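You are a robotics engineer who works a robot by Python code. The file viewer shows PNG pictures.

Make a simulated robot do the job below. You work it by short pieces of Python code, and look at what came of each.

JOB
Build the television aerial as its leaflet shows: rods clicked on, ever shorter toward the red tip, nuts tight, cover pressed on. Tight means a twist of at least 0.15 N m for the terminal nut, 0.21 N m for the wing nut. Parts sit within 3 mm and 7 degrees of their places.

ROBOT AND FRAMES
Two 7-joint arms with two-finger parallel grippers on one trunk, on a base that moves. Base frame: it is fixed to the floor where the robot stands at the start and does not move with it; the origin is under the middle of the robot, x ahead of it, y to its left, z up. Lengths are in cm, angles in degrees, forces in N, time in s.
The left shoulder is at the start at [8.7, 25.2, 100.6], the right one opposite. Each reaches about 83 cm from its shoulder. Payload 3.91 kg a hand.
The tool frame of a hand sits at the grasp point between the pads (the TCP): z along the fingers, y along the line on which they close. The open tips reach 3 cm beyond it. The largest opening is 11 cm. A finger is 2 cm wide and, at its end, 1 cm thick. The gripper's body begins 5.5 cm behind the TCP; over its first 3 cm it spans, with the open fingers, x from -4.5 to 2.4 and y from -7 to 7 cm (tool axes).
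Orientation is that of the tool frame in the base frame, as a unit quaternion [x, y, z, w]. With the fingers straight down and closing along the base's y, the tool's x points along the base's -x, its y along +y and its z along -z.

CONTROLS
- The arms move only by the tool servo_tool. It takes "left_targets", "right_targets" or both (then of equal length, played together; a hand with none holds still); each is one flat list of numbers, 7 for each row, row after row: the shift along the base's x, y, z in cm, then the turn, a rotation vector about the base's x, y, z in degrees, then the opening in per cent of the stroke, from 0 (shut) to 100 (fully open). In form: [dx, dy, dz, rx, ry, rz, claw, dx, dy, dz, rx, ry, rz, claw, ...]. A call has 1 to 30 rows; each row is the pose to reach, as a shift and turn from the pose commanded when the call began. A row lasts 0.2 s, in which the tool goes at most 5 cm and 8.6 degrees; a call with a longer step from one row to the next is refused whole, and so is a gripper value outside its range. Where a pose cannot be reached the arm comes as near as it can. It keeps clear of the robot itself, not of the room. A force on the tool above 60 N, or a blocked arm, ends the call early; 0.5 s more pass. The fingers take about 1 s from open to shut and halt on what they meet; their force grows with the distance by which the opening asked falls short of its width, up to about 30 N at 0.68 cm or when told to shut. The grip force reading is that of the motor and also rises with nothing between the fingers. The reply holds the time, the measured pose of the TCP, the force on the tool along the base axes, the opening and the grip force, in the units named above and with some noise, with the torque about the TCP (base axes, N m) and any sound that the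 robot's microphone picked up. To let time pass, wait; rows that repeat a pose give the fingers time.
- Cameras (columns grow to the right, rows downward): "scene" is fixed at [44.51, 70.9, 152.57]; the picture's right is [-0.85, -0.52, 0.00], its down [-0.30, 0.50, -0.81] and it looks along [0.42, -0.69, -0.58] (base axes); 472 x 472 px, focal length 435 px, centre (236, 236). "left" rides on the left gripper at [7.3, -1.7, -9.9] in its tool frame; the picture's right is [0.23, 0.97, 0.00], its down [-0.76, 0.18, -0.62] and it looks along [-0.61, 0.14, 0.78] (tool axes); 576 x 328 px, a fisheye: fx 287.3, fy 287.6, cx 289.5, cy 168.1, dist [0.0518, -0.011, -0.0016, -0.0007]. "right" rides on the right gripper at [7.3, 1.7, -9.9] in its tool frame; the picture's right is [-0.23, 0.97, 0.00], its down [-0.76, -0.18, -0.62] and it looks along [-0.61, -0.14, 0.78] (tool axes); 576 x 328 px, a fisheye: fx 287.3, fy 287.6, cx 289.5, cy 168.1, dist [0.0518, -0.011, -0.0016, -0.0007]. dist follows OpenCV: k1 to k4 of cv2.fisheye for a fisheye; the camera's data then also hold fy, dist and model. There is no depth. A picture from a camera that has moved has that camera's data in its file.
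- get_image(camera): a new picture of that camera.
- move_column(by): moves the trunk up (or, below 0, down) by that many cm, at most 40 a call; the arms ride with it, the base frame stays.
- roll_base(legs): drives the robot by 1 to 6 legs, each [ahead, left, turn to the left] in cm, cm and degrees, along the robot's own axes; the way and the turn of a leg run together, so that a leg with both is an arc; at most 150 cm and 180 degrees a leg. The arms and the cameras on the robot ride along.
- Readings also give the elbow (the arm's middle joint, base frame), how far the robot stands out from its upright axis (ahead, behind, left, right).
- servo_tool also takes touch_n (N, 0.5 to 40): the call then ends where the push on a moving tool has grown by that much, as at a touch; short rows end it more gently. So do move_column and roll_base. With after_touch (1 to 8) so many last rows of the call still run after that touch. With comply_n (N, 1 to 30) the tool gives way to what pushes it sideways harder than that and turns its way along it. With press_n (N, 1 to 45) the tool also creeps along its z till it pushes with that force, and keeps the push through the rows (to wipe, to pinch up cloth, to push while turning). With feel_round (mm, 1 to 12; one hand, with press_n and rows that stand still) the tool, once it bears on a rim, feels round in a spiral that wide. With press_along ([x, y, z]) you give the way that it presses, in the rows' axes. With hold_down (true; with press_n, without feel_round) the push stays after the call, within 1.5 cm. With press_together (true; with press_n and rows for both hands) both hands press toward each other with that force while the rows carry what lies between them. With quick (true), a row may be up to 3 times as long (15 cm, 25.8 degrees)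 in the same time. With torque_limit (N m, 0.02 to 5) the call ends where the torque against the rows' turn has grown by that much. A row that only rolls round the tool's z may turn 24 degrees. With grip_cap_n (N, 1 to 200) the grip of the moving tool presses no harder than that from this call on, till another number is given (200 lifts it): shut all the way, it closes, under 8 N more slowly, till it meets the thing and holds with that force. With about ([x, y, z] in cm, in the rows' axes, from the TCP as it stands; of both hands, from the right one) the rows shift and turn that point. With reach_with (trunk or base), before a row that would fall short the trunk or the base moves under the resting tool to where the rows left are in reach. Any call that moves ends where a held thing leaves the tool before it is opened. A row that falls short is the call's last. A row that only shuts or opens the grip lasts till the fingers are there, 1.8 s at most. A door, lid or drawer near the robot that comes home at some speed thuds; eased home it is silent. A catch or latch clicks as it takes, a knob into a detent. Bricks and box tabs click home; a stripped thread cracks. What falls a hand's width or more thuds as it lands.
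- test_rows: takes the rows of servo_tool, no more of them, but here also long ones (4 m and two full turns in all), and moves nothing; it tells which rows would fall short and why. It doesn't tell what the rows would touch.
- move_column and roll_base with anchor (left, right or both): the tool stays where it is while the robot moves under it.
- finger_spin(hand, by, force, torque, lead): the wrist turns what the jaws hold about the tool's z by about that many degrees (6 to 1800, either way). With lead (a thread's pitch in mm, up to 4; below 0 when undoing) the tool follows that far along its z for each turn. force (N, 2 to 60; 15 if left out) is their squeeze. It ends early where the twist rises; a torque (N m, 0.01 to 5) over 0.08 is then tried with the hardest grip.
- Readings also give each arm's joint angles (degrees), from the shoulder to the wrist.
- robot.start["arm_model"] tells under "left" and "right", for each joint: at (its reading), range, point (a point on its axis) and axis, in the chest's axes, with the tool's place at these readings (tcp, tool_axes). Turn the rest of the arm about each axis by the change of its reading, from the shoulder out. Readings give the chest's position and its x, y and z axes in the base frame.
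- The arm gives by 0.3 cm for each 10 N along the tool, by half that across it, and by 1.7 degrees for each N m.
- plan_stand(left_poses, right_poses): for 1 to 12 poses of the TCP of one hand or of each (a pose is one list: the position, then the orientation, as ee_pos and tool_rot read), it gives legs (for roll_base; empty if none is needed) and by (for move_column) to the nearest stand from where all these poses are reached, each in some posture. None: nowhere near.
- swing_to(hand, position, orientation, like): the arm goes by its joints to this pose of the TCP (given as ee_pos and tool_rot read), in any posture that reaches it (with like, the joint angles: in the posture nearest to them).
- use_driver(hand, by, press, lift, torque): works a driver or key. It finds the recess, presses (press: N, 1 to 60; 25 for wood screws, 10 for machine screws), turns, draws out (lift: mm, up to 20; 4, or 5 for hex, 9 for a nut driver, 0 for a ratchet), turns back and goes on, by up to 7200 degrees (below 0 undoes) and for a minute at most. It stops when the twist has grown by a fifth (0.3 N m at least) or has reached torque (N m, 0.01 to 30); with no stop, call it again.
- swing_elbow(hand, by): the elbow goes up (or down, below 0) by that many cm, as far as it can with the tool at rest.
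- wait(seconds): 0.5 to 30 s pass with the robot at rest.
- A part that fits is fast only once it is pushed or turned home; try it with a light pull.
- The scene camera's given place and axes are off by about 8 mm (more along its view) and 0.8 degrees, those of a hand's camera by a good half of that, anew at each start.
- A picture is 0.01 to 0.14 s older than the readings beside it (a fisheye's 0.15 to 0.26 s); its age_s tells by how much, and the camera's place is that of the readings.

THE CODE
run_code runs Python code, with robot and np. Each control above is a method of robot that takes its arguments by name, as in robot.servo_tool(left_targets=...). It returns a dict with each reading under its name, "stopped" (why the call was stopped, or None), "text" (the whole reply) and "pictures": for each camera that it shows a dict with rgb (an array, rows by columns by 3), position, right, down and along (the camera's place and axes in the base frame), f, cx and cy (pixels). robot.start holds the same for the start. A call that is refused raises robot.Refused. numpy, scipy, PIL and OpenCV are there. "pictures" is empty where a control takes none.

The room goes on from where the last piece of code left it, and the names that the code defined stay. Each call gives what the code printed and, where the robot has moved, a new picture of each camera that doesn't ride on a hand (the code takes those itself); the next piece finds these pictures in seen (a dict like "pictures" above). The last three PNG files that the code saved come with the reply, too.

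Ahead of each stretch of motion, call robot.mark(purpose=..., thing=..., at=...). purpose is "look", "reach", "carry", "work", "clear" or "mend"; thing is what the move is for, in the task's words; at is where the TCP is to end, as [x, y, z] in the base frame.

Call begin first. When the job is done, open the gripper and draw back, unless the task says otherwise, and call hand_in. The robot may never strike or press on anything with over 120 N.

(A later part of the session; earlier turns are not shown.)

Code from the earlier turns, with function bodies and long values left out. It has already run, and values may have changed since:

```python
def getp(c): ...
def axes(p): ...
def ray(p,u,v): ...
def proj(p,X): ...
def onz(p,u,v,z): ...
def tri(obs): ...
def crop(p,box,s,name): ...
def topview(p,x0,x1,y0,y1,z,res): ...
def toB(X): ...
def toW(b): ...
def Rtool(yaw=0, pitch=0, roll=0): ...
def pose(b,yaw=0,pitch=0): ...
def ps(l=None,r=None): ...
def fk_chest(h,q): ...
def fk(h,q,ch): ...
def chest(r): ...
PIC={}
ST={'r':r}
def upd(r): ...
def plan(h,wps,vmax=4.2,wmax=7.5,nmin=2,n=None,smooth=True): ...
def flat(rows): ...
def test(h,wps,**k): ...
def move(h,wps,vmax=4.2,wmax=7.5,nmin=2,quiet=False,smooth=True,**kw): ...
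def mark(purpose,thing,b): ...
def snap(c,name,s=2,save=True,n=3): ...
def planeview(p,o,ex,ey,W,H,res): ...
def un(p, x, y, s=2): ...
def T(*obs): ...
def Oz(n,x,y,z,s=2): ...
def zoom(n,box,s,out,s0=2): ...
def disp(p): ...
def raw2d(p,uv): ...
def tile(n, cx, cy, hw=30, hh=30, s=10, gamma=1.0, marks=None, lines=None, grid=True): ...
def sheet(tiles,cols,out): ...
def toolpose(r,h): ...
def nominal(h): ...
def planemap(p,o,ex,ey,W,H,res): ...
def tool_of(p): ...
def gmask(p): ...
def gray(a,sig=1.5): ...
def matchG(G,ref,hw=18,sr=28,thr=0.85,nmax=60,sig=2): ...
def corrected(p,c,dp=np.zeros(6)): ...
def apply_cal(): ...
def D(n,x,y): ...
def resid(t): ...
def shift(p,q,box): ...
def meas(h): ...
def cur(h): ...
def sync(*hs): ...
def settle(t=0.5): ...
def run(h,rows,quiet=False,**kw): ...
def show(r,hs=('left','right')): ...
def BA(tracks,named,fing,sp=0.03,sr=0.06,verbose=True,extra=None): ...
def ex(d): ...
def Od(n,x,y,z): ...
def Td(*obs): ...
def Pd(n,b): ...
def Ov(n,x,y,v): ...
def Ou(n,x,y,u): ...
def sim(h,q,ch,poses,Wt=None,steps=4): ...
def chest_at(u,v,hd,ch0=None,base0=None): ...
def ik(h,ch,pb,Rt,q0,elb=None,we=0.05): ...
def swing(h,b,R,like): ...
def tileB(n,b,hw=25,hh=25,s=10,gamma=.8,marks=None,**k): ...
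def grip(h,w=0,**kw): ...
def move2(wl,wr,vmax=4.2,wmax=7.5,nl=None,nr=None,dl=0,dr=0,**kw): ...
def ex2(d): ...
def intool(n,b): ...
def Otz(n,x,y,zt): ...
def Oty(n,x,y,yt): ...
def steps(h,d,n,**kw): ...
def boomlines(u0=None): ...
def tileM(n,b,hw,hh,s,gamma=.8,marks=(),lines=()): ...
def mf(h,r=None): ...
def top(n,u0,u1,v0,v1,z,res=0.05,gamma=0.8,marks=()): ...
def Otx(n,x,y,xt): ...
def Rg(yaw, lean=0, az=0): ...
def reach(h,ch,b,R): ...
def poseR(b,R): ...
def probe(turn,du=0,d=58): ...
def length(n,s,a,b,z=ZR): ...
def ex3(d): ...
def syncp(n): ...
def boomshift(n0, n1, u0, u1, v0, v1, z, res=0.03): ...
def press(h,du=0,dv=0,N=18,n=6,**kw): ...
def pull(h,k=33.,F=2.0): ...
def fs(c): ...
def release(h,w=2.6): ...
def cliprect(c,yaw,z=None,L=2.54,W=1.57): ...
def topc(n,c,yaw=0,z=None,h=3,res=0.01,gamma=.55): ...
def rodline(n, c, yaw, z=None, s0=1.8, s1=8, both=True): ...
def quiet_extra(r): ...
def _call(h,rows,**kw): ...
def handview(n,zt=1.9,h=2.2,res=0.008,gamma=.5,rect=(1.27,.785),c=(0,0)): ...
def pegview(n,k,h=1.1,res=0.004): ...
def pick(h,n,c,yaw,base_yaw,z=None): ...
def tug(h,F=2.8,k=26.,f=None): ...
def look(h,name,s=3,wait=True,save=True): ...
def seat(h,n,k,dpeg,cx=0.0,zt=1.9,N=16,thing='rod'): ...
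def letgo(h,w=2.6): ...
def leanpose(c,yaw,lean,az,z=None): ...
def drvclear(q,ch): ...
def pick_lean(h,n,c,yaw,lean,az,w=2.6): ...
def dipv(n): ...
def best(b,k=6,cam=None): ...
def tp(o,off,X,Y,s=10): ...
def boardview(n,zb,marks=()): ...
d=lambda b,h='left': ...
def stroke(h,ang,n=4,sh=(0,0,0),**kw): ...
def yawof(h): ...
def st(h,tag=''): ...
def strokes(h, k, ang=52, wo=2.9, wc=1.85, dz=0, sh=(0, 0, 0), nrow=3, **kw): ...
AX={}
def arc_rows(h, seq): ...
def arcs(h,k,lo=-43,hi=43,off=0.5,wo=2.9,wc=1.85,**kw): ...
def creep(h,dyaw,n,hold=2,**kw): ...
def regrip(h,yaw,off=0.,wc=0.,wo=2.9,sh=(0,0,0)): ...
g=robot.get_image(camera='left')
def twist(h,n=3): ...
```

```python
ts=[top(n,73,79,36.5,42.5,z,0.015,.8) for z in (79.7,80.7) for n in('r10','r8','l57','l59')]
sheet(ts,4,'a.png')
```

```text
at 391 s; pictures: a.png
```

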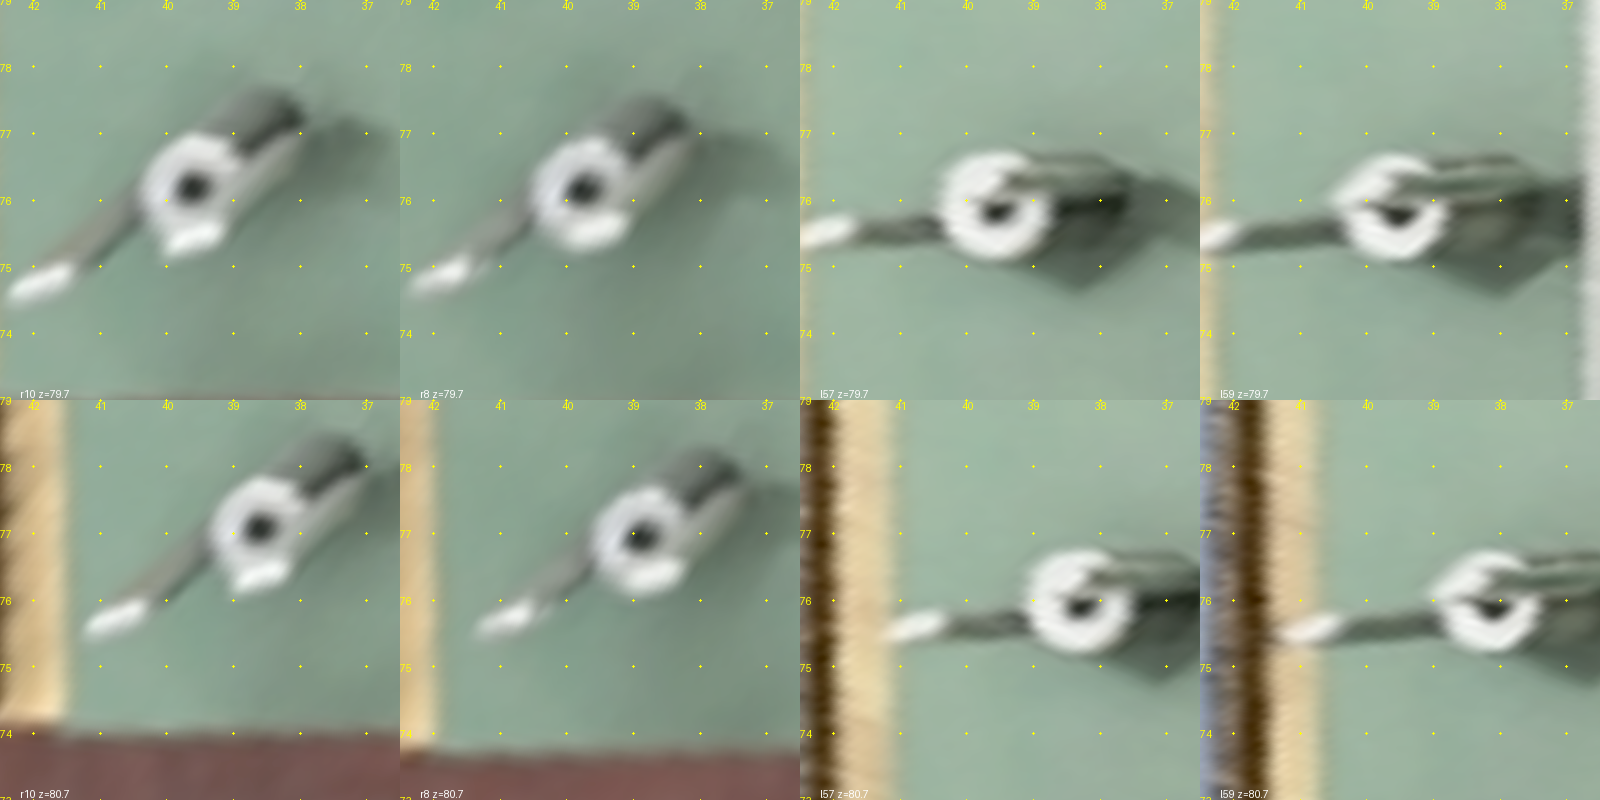

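```python
mark('clear','terminal nut',(72,53,94))
p=letgo('left',2.9);sync('left');p=cur('left')[0]
syncp('r57');sync('right')
r=ST['r'];print([(np.round(q),el,e) for q,el,e,w in sim('left',r['left_joint angles'],chest(r),[((82,22,94),Rg(5)),((72,53,94),Rg(90))])])
r=move('left',[(p+[0,0,2.5],None,None),(p+[-1.5,5,5],Rg(0),None),((76,40,95),Rg(55),None),((72,53,94),Rg(90),1.6)])
mark('reach','terminal nut',(104.05,-16.87,81.75))
pr=toB(tool_of(PIC['r57'])[0]);c=cur('right')[0]
r=move('right',[(c+np.array([104.07,-16.87,81.78])-pr,None,3.0)],vmax=1.2,touch_n=4)
r=grip('right');show(r,('right',))
look('right','r69')
handview('r69',zt=1.95,h=2.5,res=0.006,rect=(1.1,1.1),gamma=.8).save('a.png')
```

```text
[(array([ 133.,    6.,  -78.,  100.,  -80.,  101., -102.]), array([ 70.23,  49.83, 106.75]), 0.0), (array([133.,  60., -79., 119., -77., 104., -52.]), array([ 46.82,  68.93, 105.  ]), 0.0)]
t 395.9 stopped None base [43.12, 2.7, 13.1] out [50.5, 31.9, 59.3, 64.1]
left B [72.   52.85 93.84] z [0.004, -0.001, -1.0] y [-1.0, 0.002, -0.004] F [-0.84  0.16 -0.3 ] M [ 0.02 -0.01 -0.02] w 1.59 g 0.1 q [137.2, 60.0, -84.2, 119.2, -76.4, 101.1, -52.6] elb [ 46.4   68.84 106.04]
t 397.4 stopped None base [43.12, 2.7, 13.1] out [50.9, 31.9, 59.3, 64.0]
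right B [104.   -16.92  81.8 ] z [-0.004, -0.002, -1.0] y [-0.002, 1.0, -0.002] F [-0.06  0.9  -0.6 ] M [-0.    0.01 -0.03] w 3.09 g 0.2 q [116.6, 81.2, -82.4, 103.0, -91.3, 90.1, -135.0] elb [ 80.38 -36.66 100.72]
t 397.9 stopped None base [43.12, 2.7, 13.1] out [50.9, 31.9, 59.3, 64.0]
right B [104.01 -16.93  81.79] z [-0.004, -0.002, -1.0] y [-0.002, 1.0, -0.002] F [ 0.35 -0.24  0.4 ] M [-0.03 -0.01  0.04] w 2.1 g 29.8 q [116.6, 81.2, -82.4, 103.0, -91.3, 90.1, -135.0] elb [ 80.34 -36.57 101.  ]
r69 tool [103.97 -16.97  81.79] pic-read [-0.05 -0.08  0.01]
at 398 s; pictures: scene, r69.png, a.png
```

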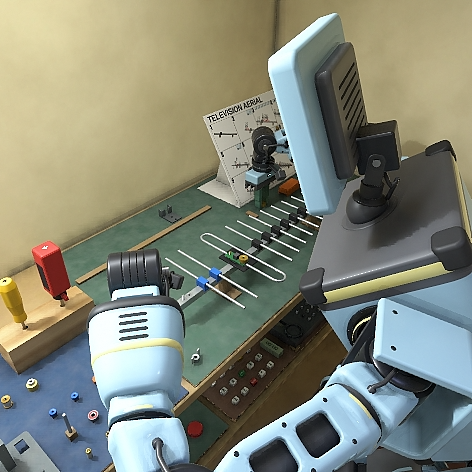

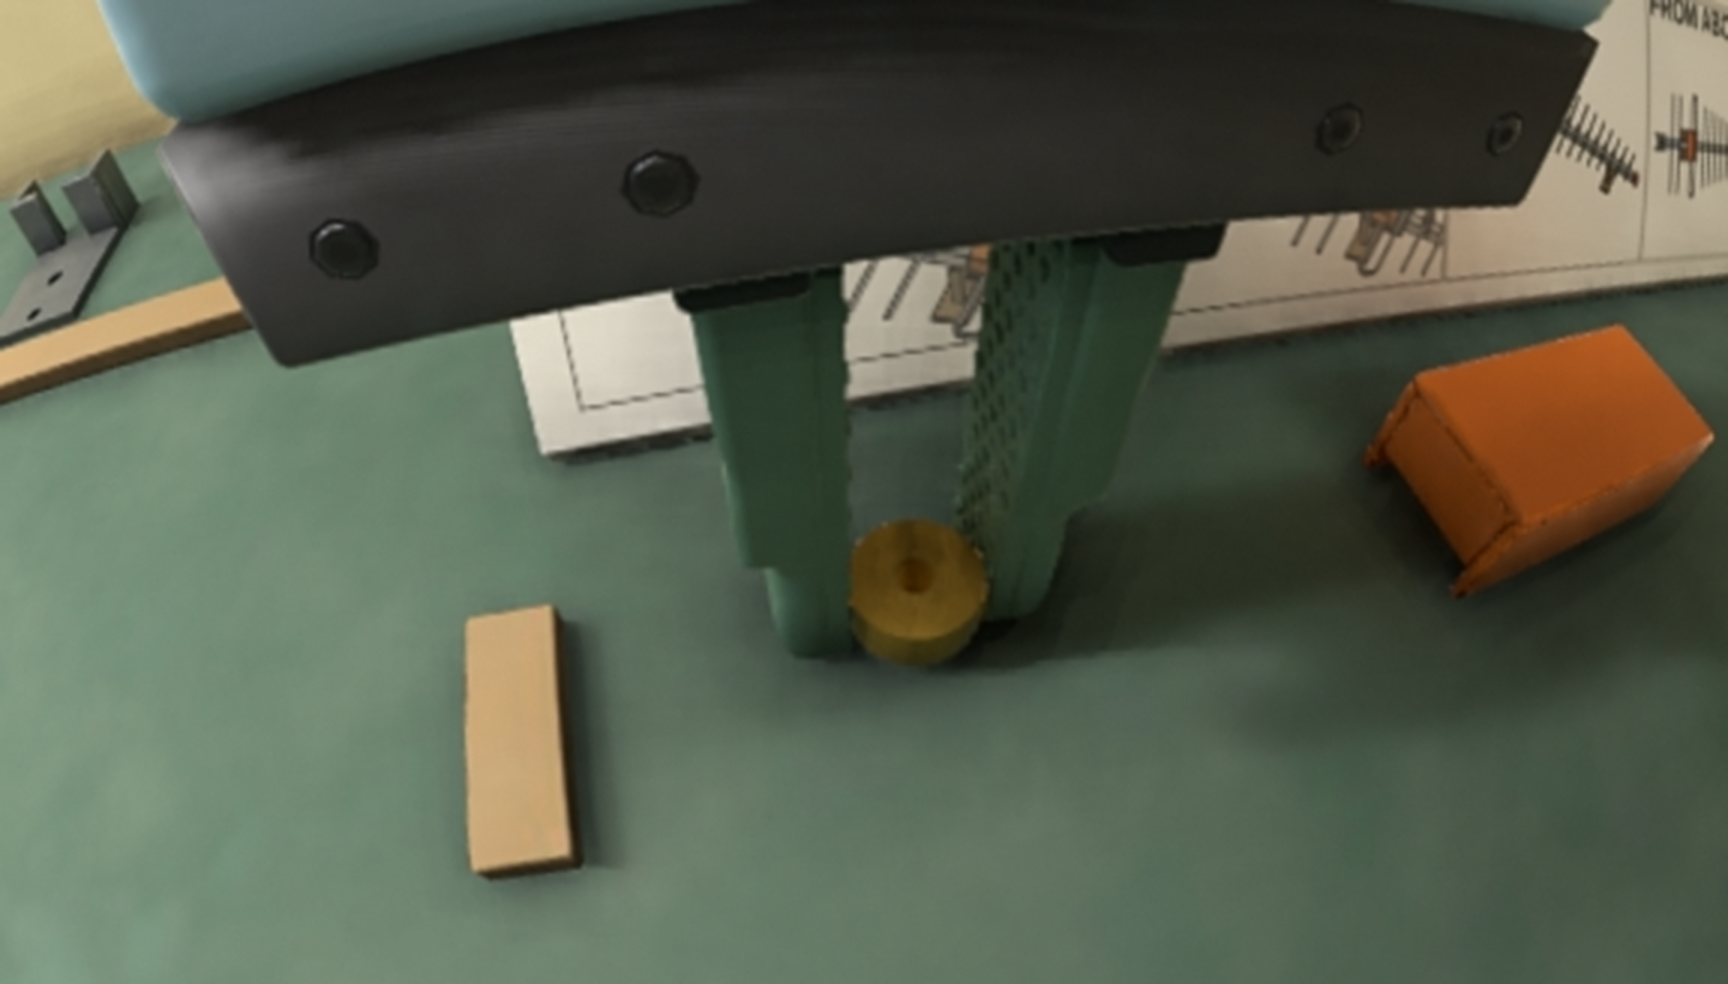

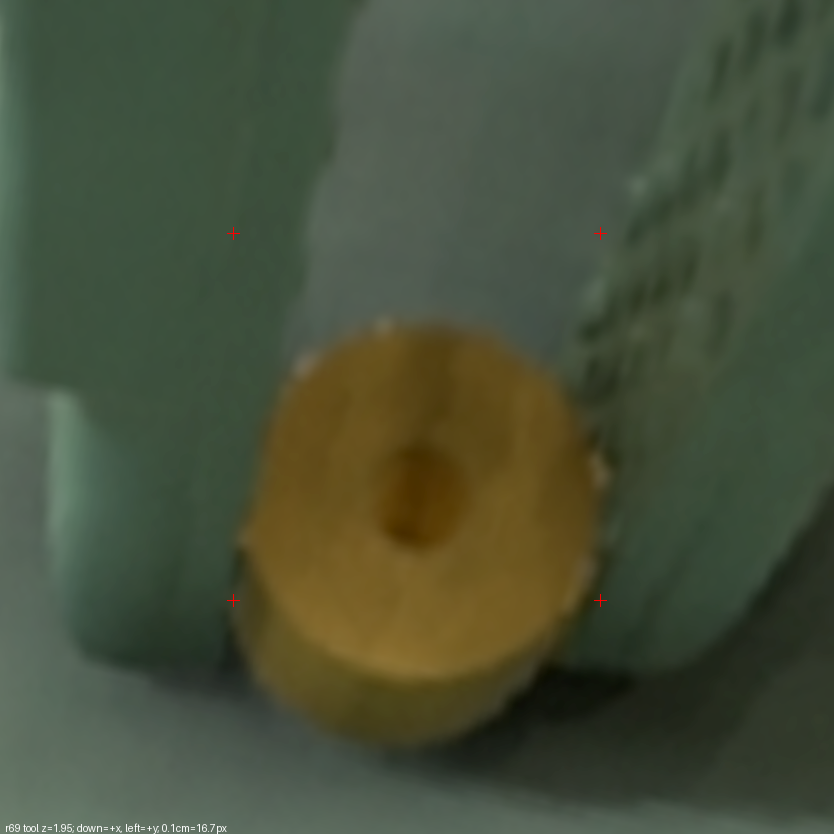

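```python
mark('carry','terminal nut',(88.25,16.2,89.8))
p=cur('right')[0]
r=move('right',[(p+[-0.2,0,3],None,None),((101.5,-13,91),Rg(3),None),((93,6,94.5),Rg(28),None),((88.5,15.6,93.8),Rg(43),None),((88.25,16.2,92.6),Rg(43),None)])
look('right','r70')
e,R=tool_of(PIC['r70']);nut=toB(e+R@[0.48,-0.02,2.95]);print('nut',nut)
top('r70',84,91,12.5,19.5,86.25,0.008,.7,marks=[nut[:2]]).save('a.png')
```

```text
t 401.7 stopped None base [43.12, 2.71, 13.1] out [50.4, 31.9, 59.3, 48.6]
right B [88.04 16.01 92.69] z [0.006, 0.001, -1.0] y [-0.682, 0.731, -0.004] F [ 0.28  0.15 -0.5 ] M [ 0.    0.   -0.03] w 2.1 g 29.5 q [132.9, 35.2, -80.1, 115.2, -78.2, 100.2, -117.9] elb [ 93.21 -13.97 105.89]
r70 tool [88.09 16.03 92.75] pic-read [0.12 0.08 0.14]
nut [87.77 15.69 89.8 ]
at 402 s; pictures: scene, r70.png, a.png
```

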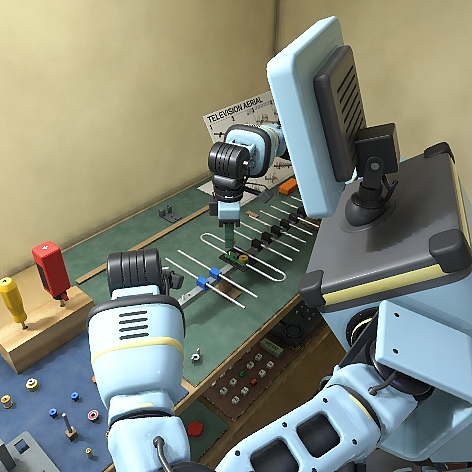

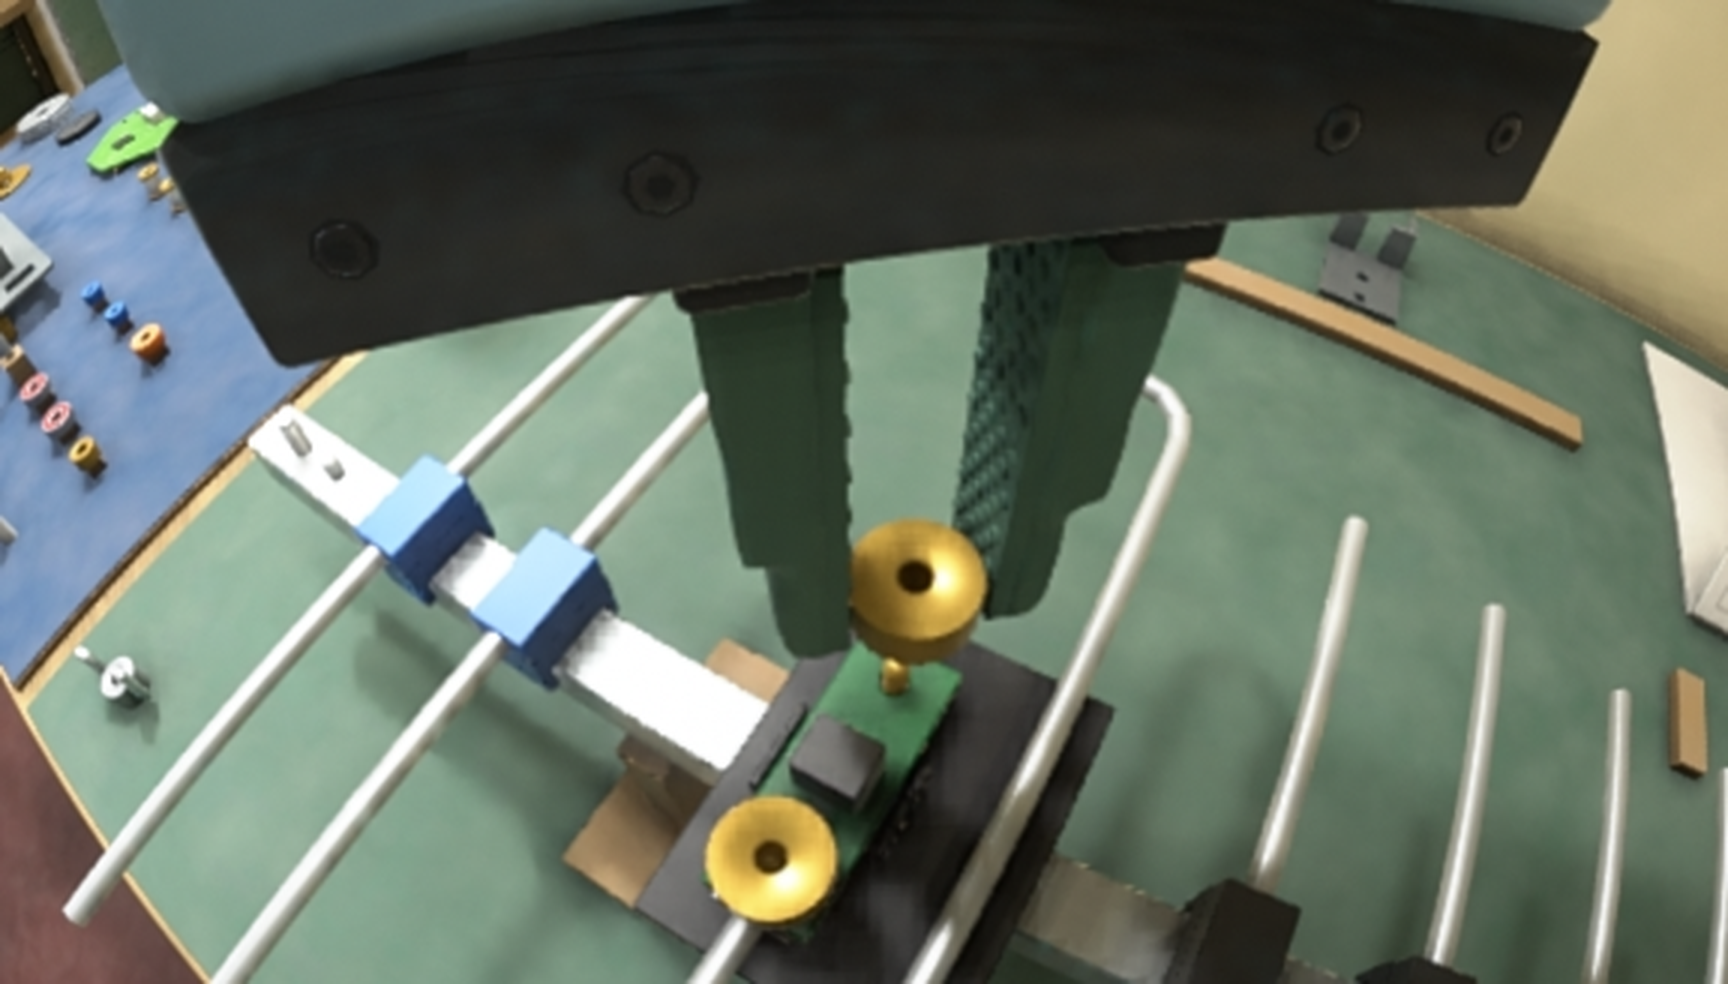

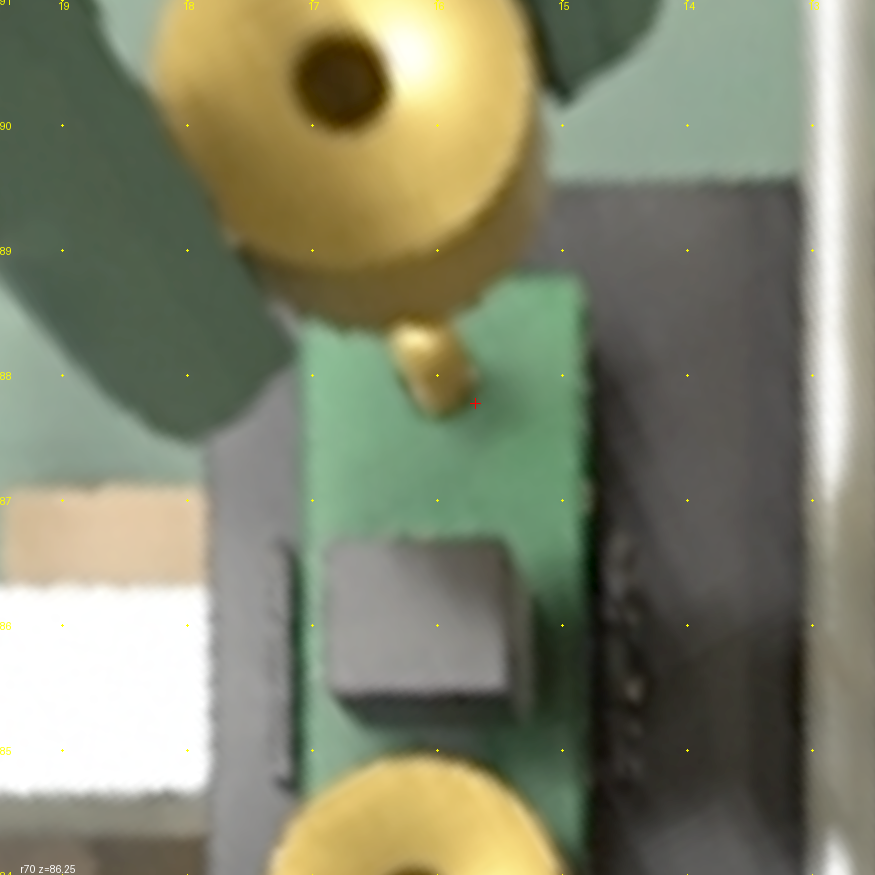

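```python
print(cur('right')[0])
r=move('right',[((88.29,16.29,90.6),None,None)],vmax=0.8,touch_n=3)
look('right','r71',save=False)
def nutview(n,x=0.48,y=-0.02,ref='r70'):
    e,R=tool_of(PIC[n]);nut=toB(e+R@[x,y,2.95]);print('nut',nut,'shift',boomshift(ref,n,81.5,86.5,12,18.5,86.3))
    sheet([top(m,81,91,12.5,19.5,86.25,0.01,.7,marks=[nut[:2],(87.96,15.94)]) for m in(ref,n)],2,'a.png')
nutview('r71')
```

```text
[88.25 16.2  92.6 ]
t 403.4 stopped None base [43.12, 2.7, 13.1] out [50.4, 31.9, 59.3, 48.4]
right B [88.07 16.36 90.51] z [0.006, 0.001, -1.0] y [-0.682, 0.731, -0.004] F [ 0.03 -0.2  -0.9 ] M [-0.01  0.02  0.  ] w 2.1 g 29.7 q [130.7, 35.0, -81.3, 115.9, -80.9, 98.6, -117.6] elb [ 93.28 -13.52 104.24]
r71 tool [88.07 16.27 90.63] pic-read [ 0.03 -0.18  0.21]
nut [87.75 15.93 87.68] shift (array([-0.  , -0.09], dtype=float32), 0.958)
at 404 s; pictures: scene, a.png
```

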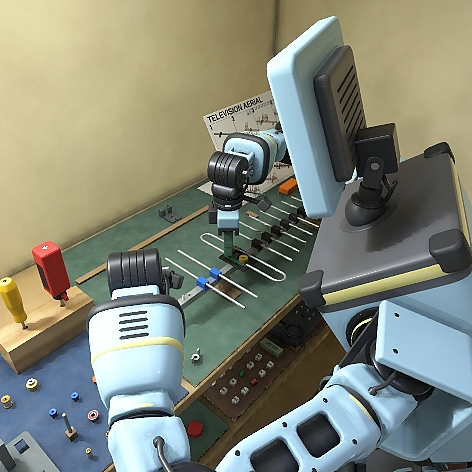

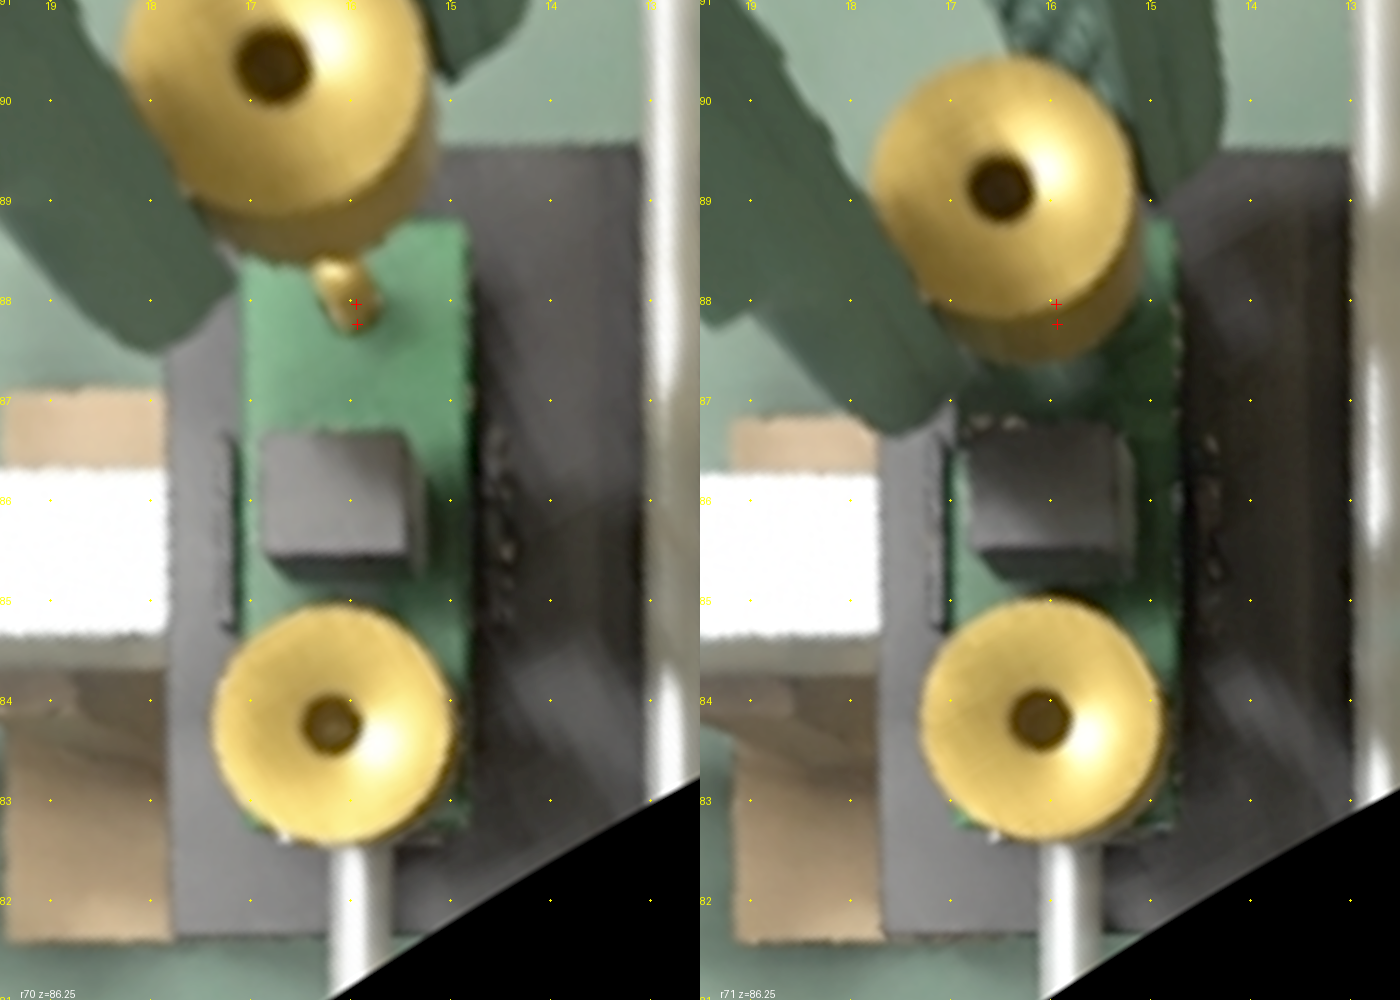

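```python
rows=[d([0.19,-0.07,-0.08],'right')]+[d([0.19,-0.07,-z],'right') for z in np.r_[0.2:1.4:0.16]]
r=run('right',rows,touch_n=3.5)
look('right','r72',save=False);print(mf('right'));nutview('r72')
```

```text
>> ["stopped in row 7 (right hand): the force on the tool changed by as much as was asked; the commanded pose now lies on the row's line, as far along as the tool got"]
t 405.9 stopped stopped in row 7 (right hand): the force on the tool changed by as much as was asked; the commanded pose now lies on the row's line, as far along as the tool got base [43.12, 2.7, 13.1] out [50.4, 31.9, 59.3, 48.6]
right B [88.29 16.15 89.91] z [0.005, 0.003, -1.0] y [-0.682, 0.731, -0.002] F [-0.21  0.06 -0.1 ] M [0.   0.04 0.  ] w 2.1 g 29.9 q [129.8, 35.3, -81.7, 116.0, -81.9, 98.2, -118.0] elb [ 93.13 -13.94 103.89]
r72 tool [88.25 16.15 89.88] pic-read [-0.08  0.01 -0.05]
[0.06 0.36 0.56]
nut [87.93 15.82 86.93] shift (array([-0.04, -0.14], dtype=float32), 0.969)
at 406 s; pictures: scene, a.png
```

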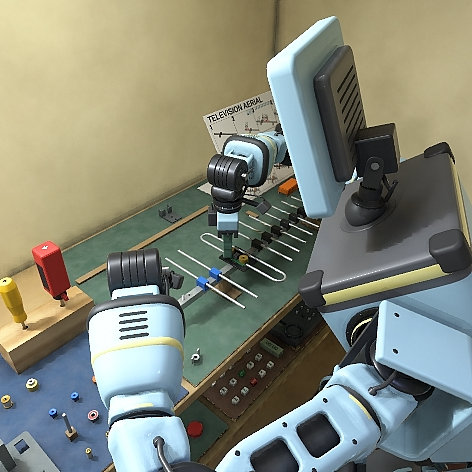

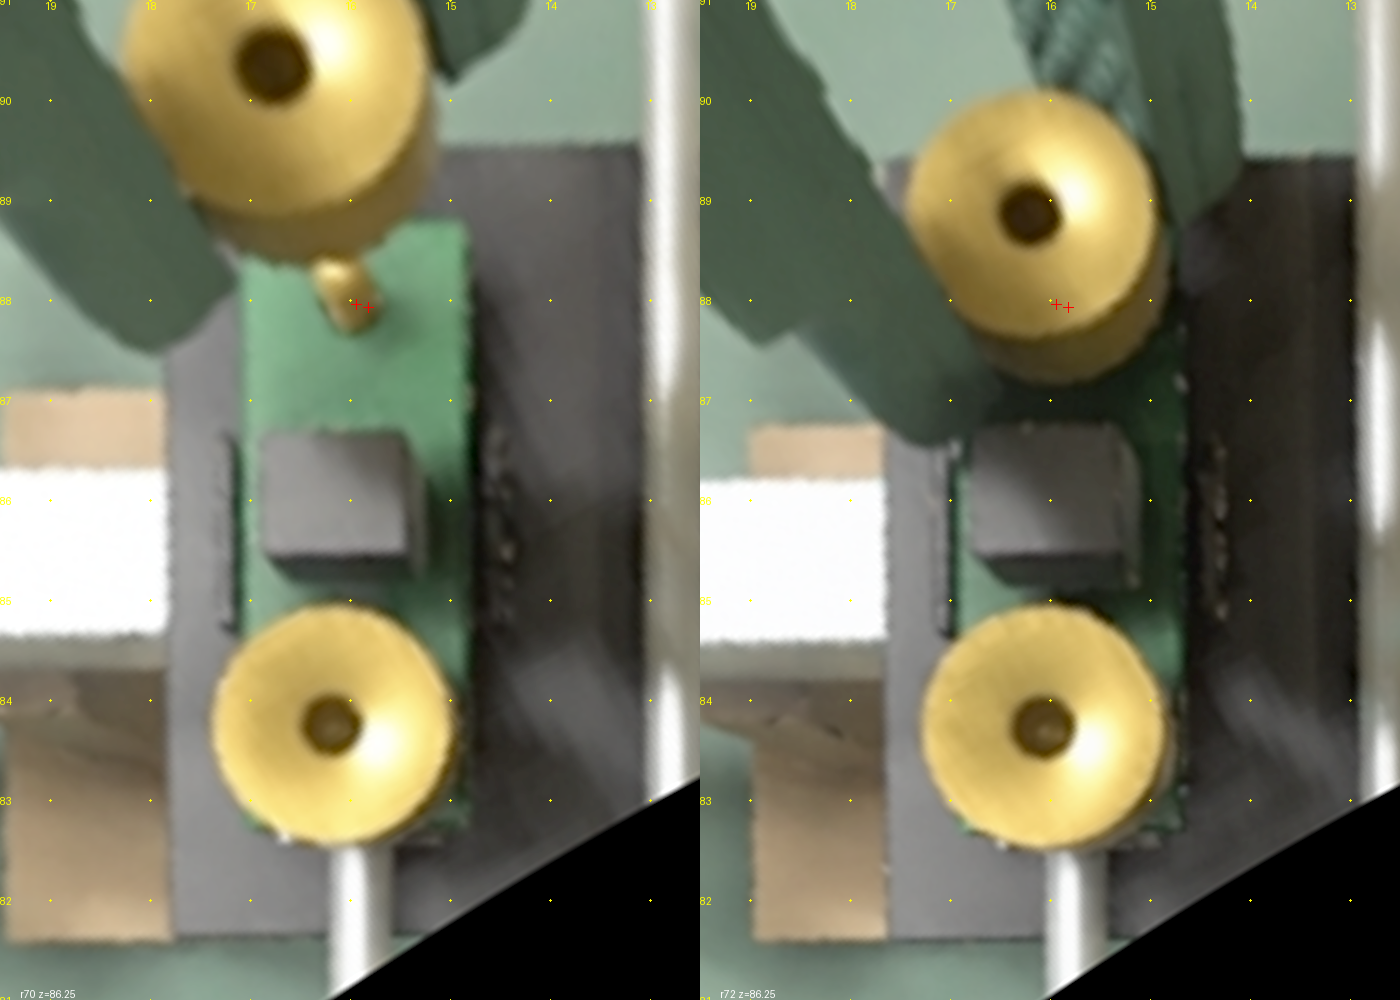

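```python
mark('work','terminal nut',(88.29,16.15,89.8))
AX['right']=dict(yaw=43.0,off=0.48,s=-1,sh=np.zeros(3))
seq=[(43,0.48,0),(43,0.48,0)]+[(43-21.5*(j+1),0.48,0) for j in range(4)]
r=run('right',arc_rows('right',seq),quiet=True,press_n=4,torque_limit=0.14);st('right')
AX['right']['yaw']=yawof('right') if r['stopped'] else -43.
if not r['stopped']:
    r=arcs('right',3,off=0.48,wc=1.6,torque_limit=0.14);st('right')
look('right','r73',save=False);print(mf('right'))
MK2=[(87.92,15.85),(83.52,15.85),(85.12,15.15),(86.32,15.15),(86.32,16.55)]
def two(n): sheet([top(n,81.5,90.5,13,19,z,0.01,.55,marks=MK2) for z in (86.25,87.5)],2,'a.png')
two('r73')
```

```text
t 408.3 p [88.34 15.46 89.83] yaw -43.2 F [-0.09 -0.63  3.8 ] M [-0.02  0.05  0.01] w 2.1 g 29.5
 t 417.1 p [88.24 15.59 89.69] yaw -43.0 F [-1.67  1.43  2.6 ] M [-0.02  0.07  0.01] w 2.07 g 17.2
r73 tool [88.3  15.58 89.68] pic-read [ 0.11 -0.02 -0.03]
[-1.98  0.45  2.53]
at 418 s; pictures: scene, a.png
```

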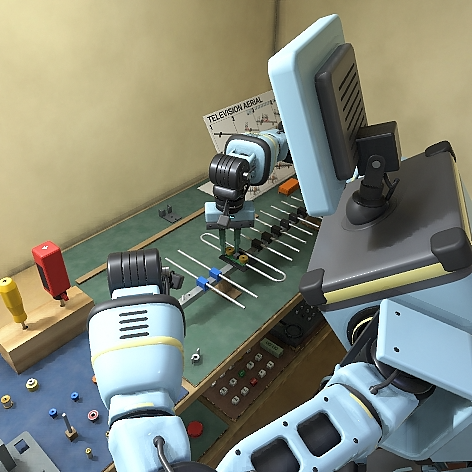

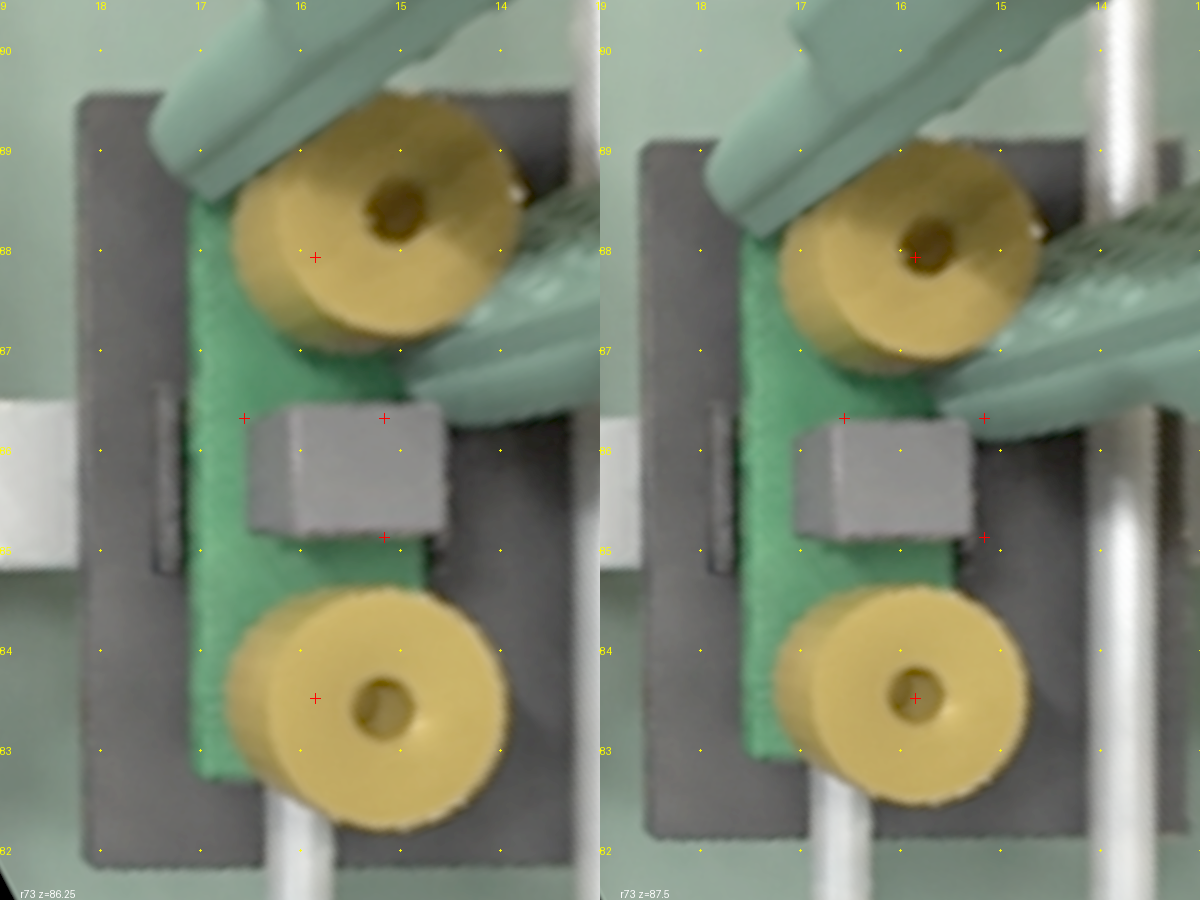

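```python
AX['right']['sh']=np.array([-0.01,0.0,0.03])
for k in (3,3,3):
    r=arcs('right',k,off=0.48,wc=1.6,torque_limit=0.14);st('right')
    if r['stopped']: break
look('right','r74',save=False);print(mf('right'));two('r74')
```

```text
t 426.3 p [88.23 15.61 89.68] yaw -43.1 F [-1.96 -0.96 -0.7 ] M [-0.04  0.02  0.02] w 2.0 g 17.2
 t 435.2 p [88.4  15.41 89.69] yaw -43.1 F [ 0.14 -1.4   0.  ] M [ 0.03  0.05 -0.05] w 2.07 g 17.7
 t 444.4 p [88.4  15.52 89.86] yaw -43.1 F [-0.96  0.24  1.1 ] M [-0.05 -0.03  0.01] w 2.03 g 17.2
r74 tool [88.33 15.56 89.83] pic-read [-0.16  0.09 -0.06]
[-0.52 -0.05  0.01]
at 445 s; pictures: scene, a.png
```

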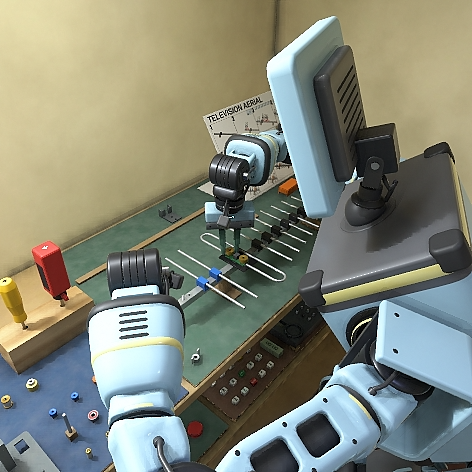

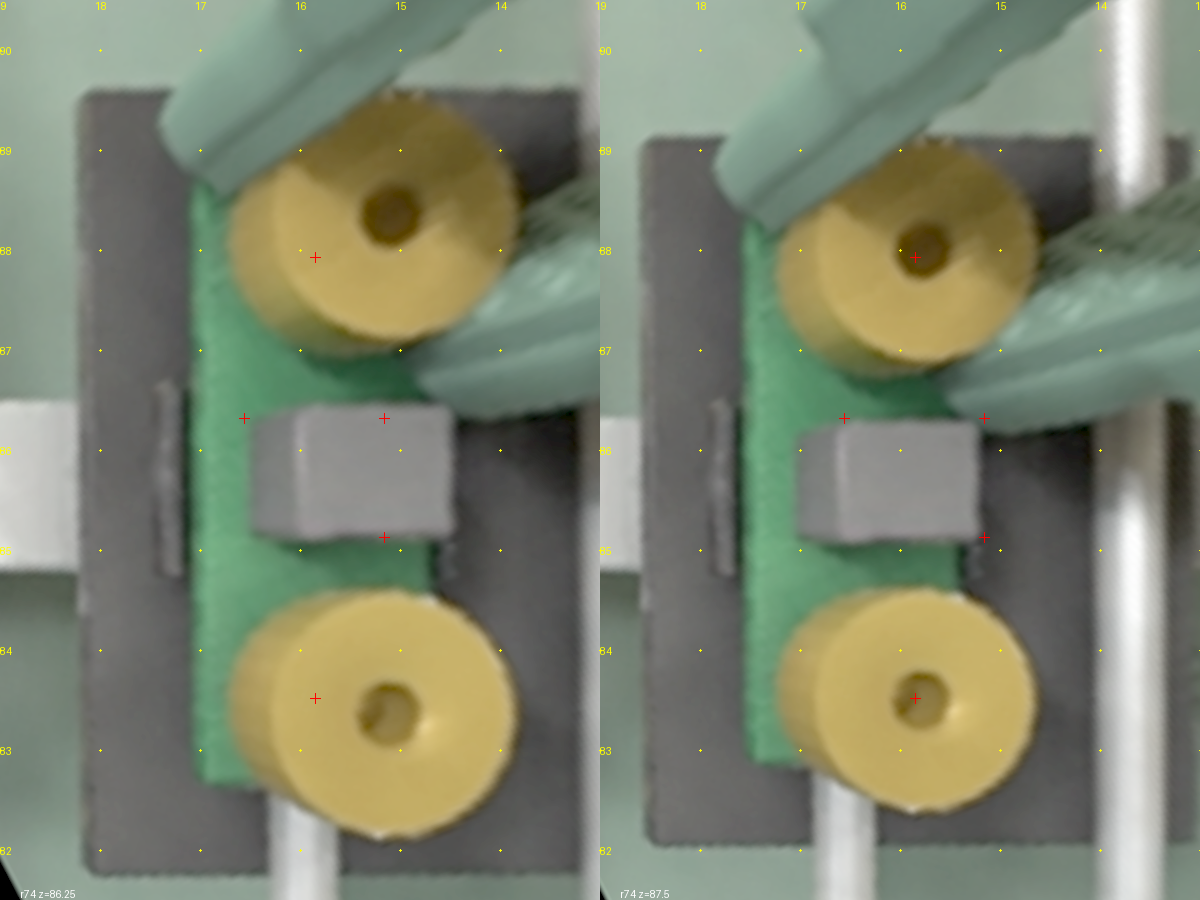

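```python
for k in (1,1,1,1):
    r=arcs('right',k,off=0.48,wc=1.6,torque_limit=0.13);st('right')
    if r['stopped']: break
look('right','r75',save=False);st('right');two('r75')
```

```text
t 448.9 p [88.3  15.43 89.75] yaw -42.7 F [-0.82 -0.55  2.4 ] M [-0.02  0.02  0.05] w 2.05 g 17.7
 t 452.1 p [88.31 15.54 89.68] yaw -43.1 F [-0.53 -1.62 -0.4 ] M [-0.02 -0.01  0.03] w 2.11 g 17.9
 t 455.4 p [88.33 15.5  89.73] yaw -43.4 F [-0.93 -1.08 -0.1 ] M [ 0.03 -0.    0.01] w 2.1 g 18.0
 t 458.7 p [88.32 15.43 89.82] yaw -43.1 F [-1.85  0.69  2.8 ] M [-0.05  0.02  0.  ] w 2.12 g 18.2
r75 tool [88.28 15.46 89.81] pic-read [-0.08  0.06 -0.03]
 t 459.2 p [88.32 15.43 89.82] yaw -43.1 F [-1.25  1.3   2.5 ] M [0.   0.04 0.04] w 2.12 g 17.9
at 459 s; pictures: scene, a.png
```

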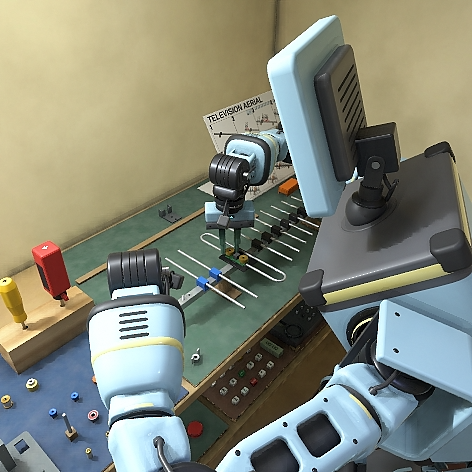

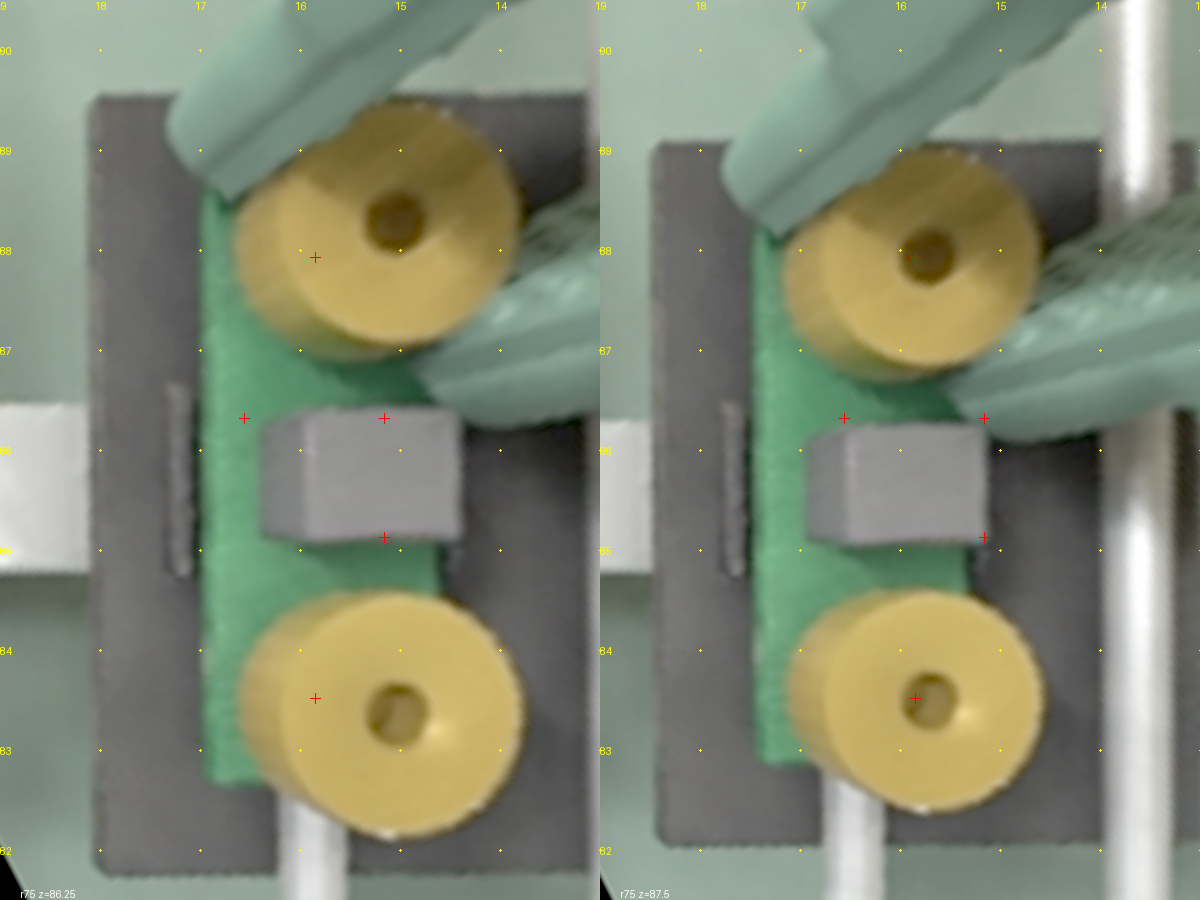

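```python
r=regrip('right',24,0.,wc=0,sh=(-0.02,0,-0.08));st('right')
AX['right']['re']=False
r=creep('right',-48,14,hold=0,torque_limit=0.17);st('right')
```

```text
t 461.6 p [87.99 15.89 89.58] yaw 24.0 F [ 1.19 -0.4   0.  ] M [-0.03  0.02 -0.02] w 1.99 g 30.3
 t 464.8 p [88.   15.85 89.57] yaw -24.0 F [-1.29 -2.46  0.5 ] M [0.08 0.   0.08] w 1.99 g 30.0
at 465 s; pictures: scene
```

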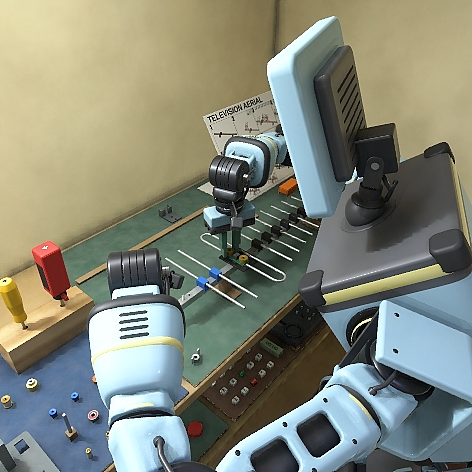

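```python
r=regrip('right',21,0.,wc=0,sh=(-0.01,-0.02,0));st('right')
r=creep('right',-45,22,hold=0,torque_limit=0.2);st('right')
```

```text
t 467.1 p [87.98 15.93 89.66] yaw 21.4 F [ 1.11 -1.12  1.1 ] M [-0.17 -0.04 -0.02] w 1.97 g 30.2
>> ['stopped in row 13 (right hand): the torque grew by the amount asked; the commanded pose is now the measured one']
 t 472.1 p [88.   15.91 89.66] yaw -3.0 F [-0.38 -0.17 -0.5 ] M [-0.03  0.05 -0.07] w 1.94 g 29.9
at 472 s; pictures: scene
```

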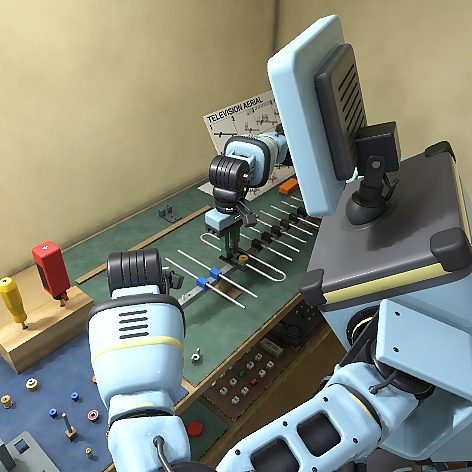

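```python
AX['right']['re']=True
for i in range(4):
    r=creep('right',-4,5,hold=0,torque_limit=0.33 if i==0 else 0.2);st('right');t_=twist('right',2)
    if r['stopped'] or t_>=0.2: break
```

```text
t 474.2 p [87.99 15.91 89.66] yaw -6.6 F [-0.2  -0.03  0.5 ] M [ 0.07 -0.03  0.15] w 1.94 g 29.8
twist [0.08, 0.01] 0.045
>> ['stopped in row 3 (right hand): the torque grew by the amount asked; the commanded pose is now the measured one']
 t 476.2 p [87.99 15.91 89.66] yaw -7.5 F [0.11 0.53 0.8 ] M [ 0.01  0.03 -0.08] w 1.94 g 30.3
twist [-0.03, -0.06] -0.045
at 477 s; pictures: scene
```

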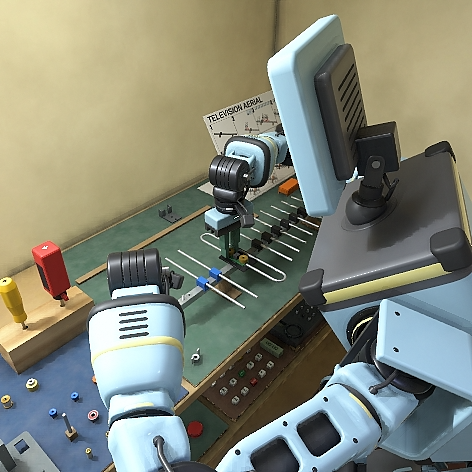

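```python
r=creep('right',-5,6,hold=0,torque_limit=0.35);st('right');twist('right',1)
```

```text
t 480.0 p [87.98 15.91 89.66] yaw -12.0 F [ 0.89 -0.45  2.8 ] M [0.05 0.1  0.16] w 1.98 g 30.2
twist [0.13] 0.13
at 481 s; pictures: scene
```

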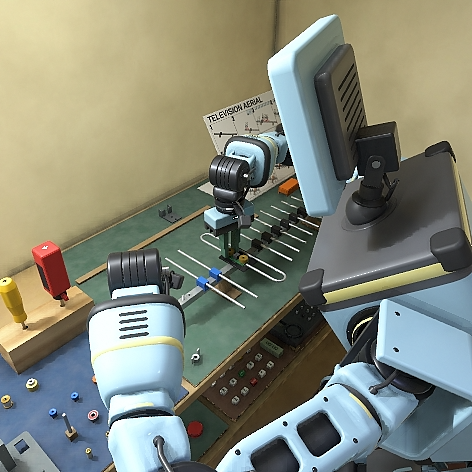

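```python
mark('clear','terminal nut',(88,15.9,93))
p=letgo('right',2.9);sync('right');p=cur('right')[0]
r=move('right',[(p+[0,0,2.8],None,None)],vmax=2.0,quiet=True)
mark('reach','cover',(103.0,-31.05,82.8))
r=move('right',[(p+[2,-5,5],Rg(-20),3.2),((97,-12,94.5),Rg(-60),5),((102.3,-29,90.5),Rg(-87.2),5),((103.0,-31.05,85.6),Rg(-87.2),5)])
look('right','r76')
e,R=tool_of(PIC['r76']);print(toB(e))
sheet([top('r76',99.5,106.5,-36.5,-25,z,0.012,.8,marks=[toB(e)[:2]]) for z in (81.07,78.7)],2,'a.png')
```

```text
t 485.7 stopped None base [43.12, 2.7, 13.1] out [50.4, 31.9, 59.3, 66.9]
right B [102.91 -30.87  85.65] z [0.002, -0.001, -1.0] y [0.999, 0.043, 0.002] F [-0.32 -0.46 -0.6 ] M [0.   0.03 0.02] w 4.95 g 0.1 q [118.2, 94.4, -78.1, 94.8, -89.1, 95.1, -68.8] elb [ 73.87 -40.51 101.95]
r76 tool [102.89 -30.74  85.72] pic-read [ 0.11 -0.04 -0.08]
[102.89 -30.74  85.72]
at 486 s; pictures: scene, r76.png, a.png
```

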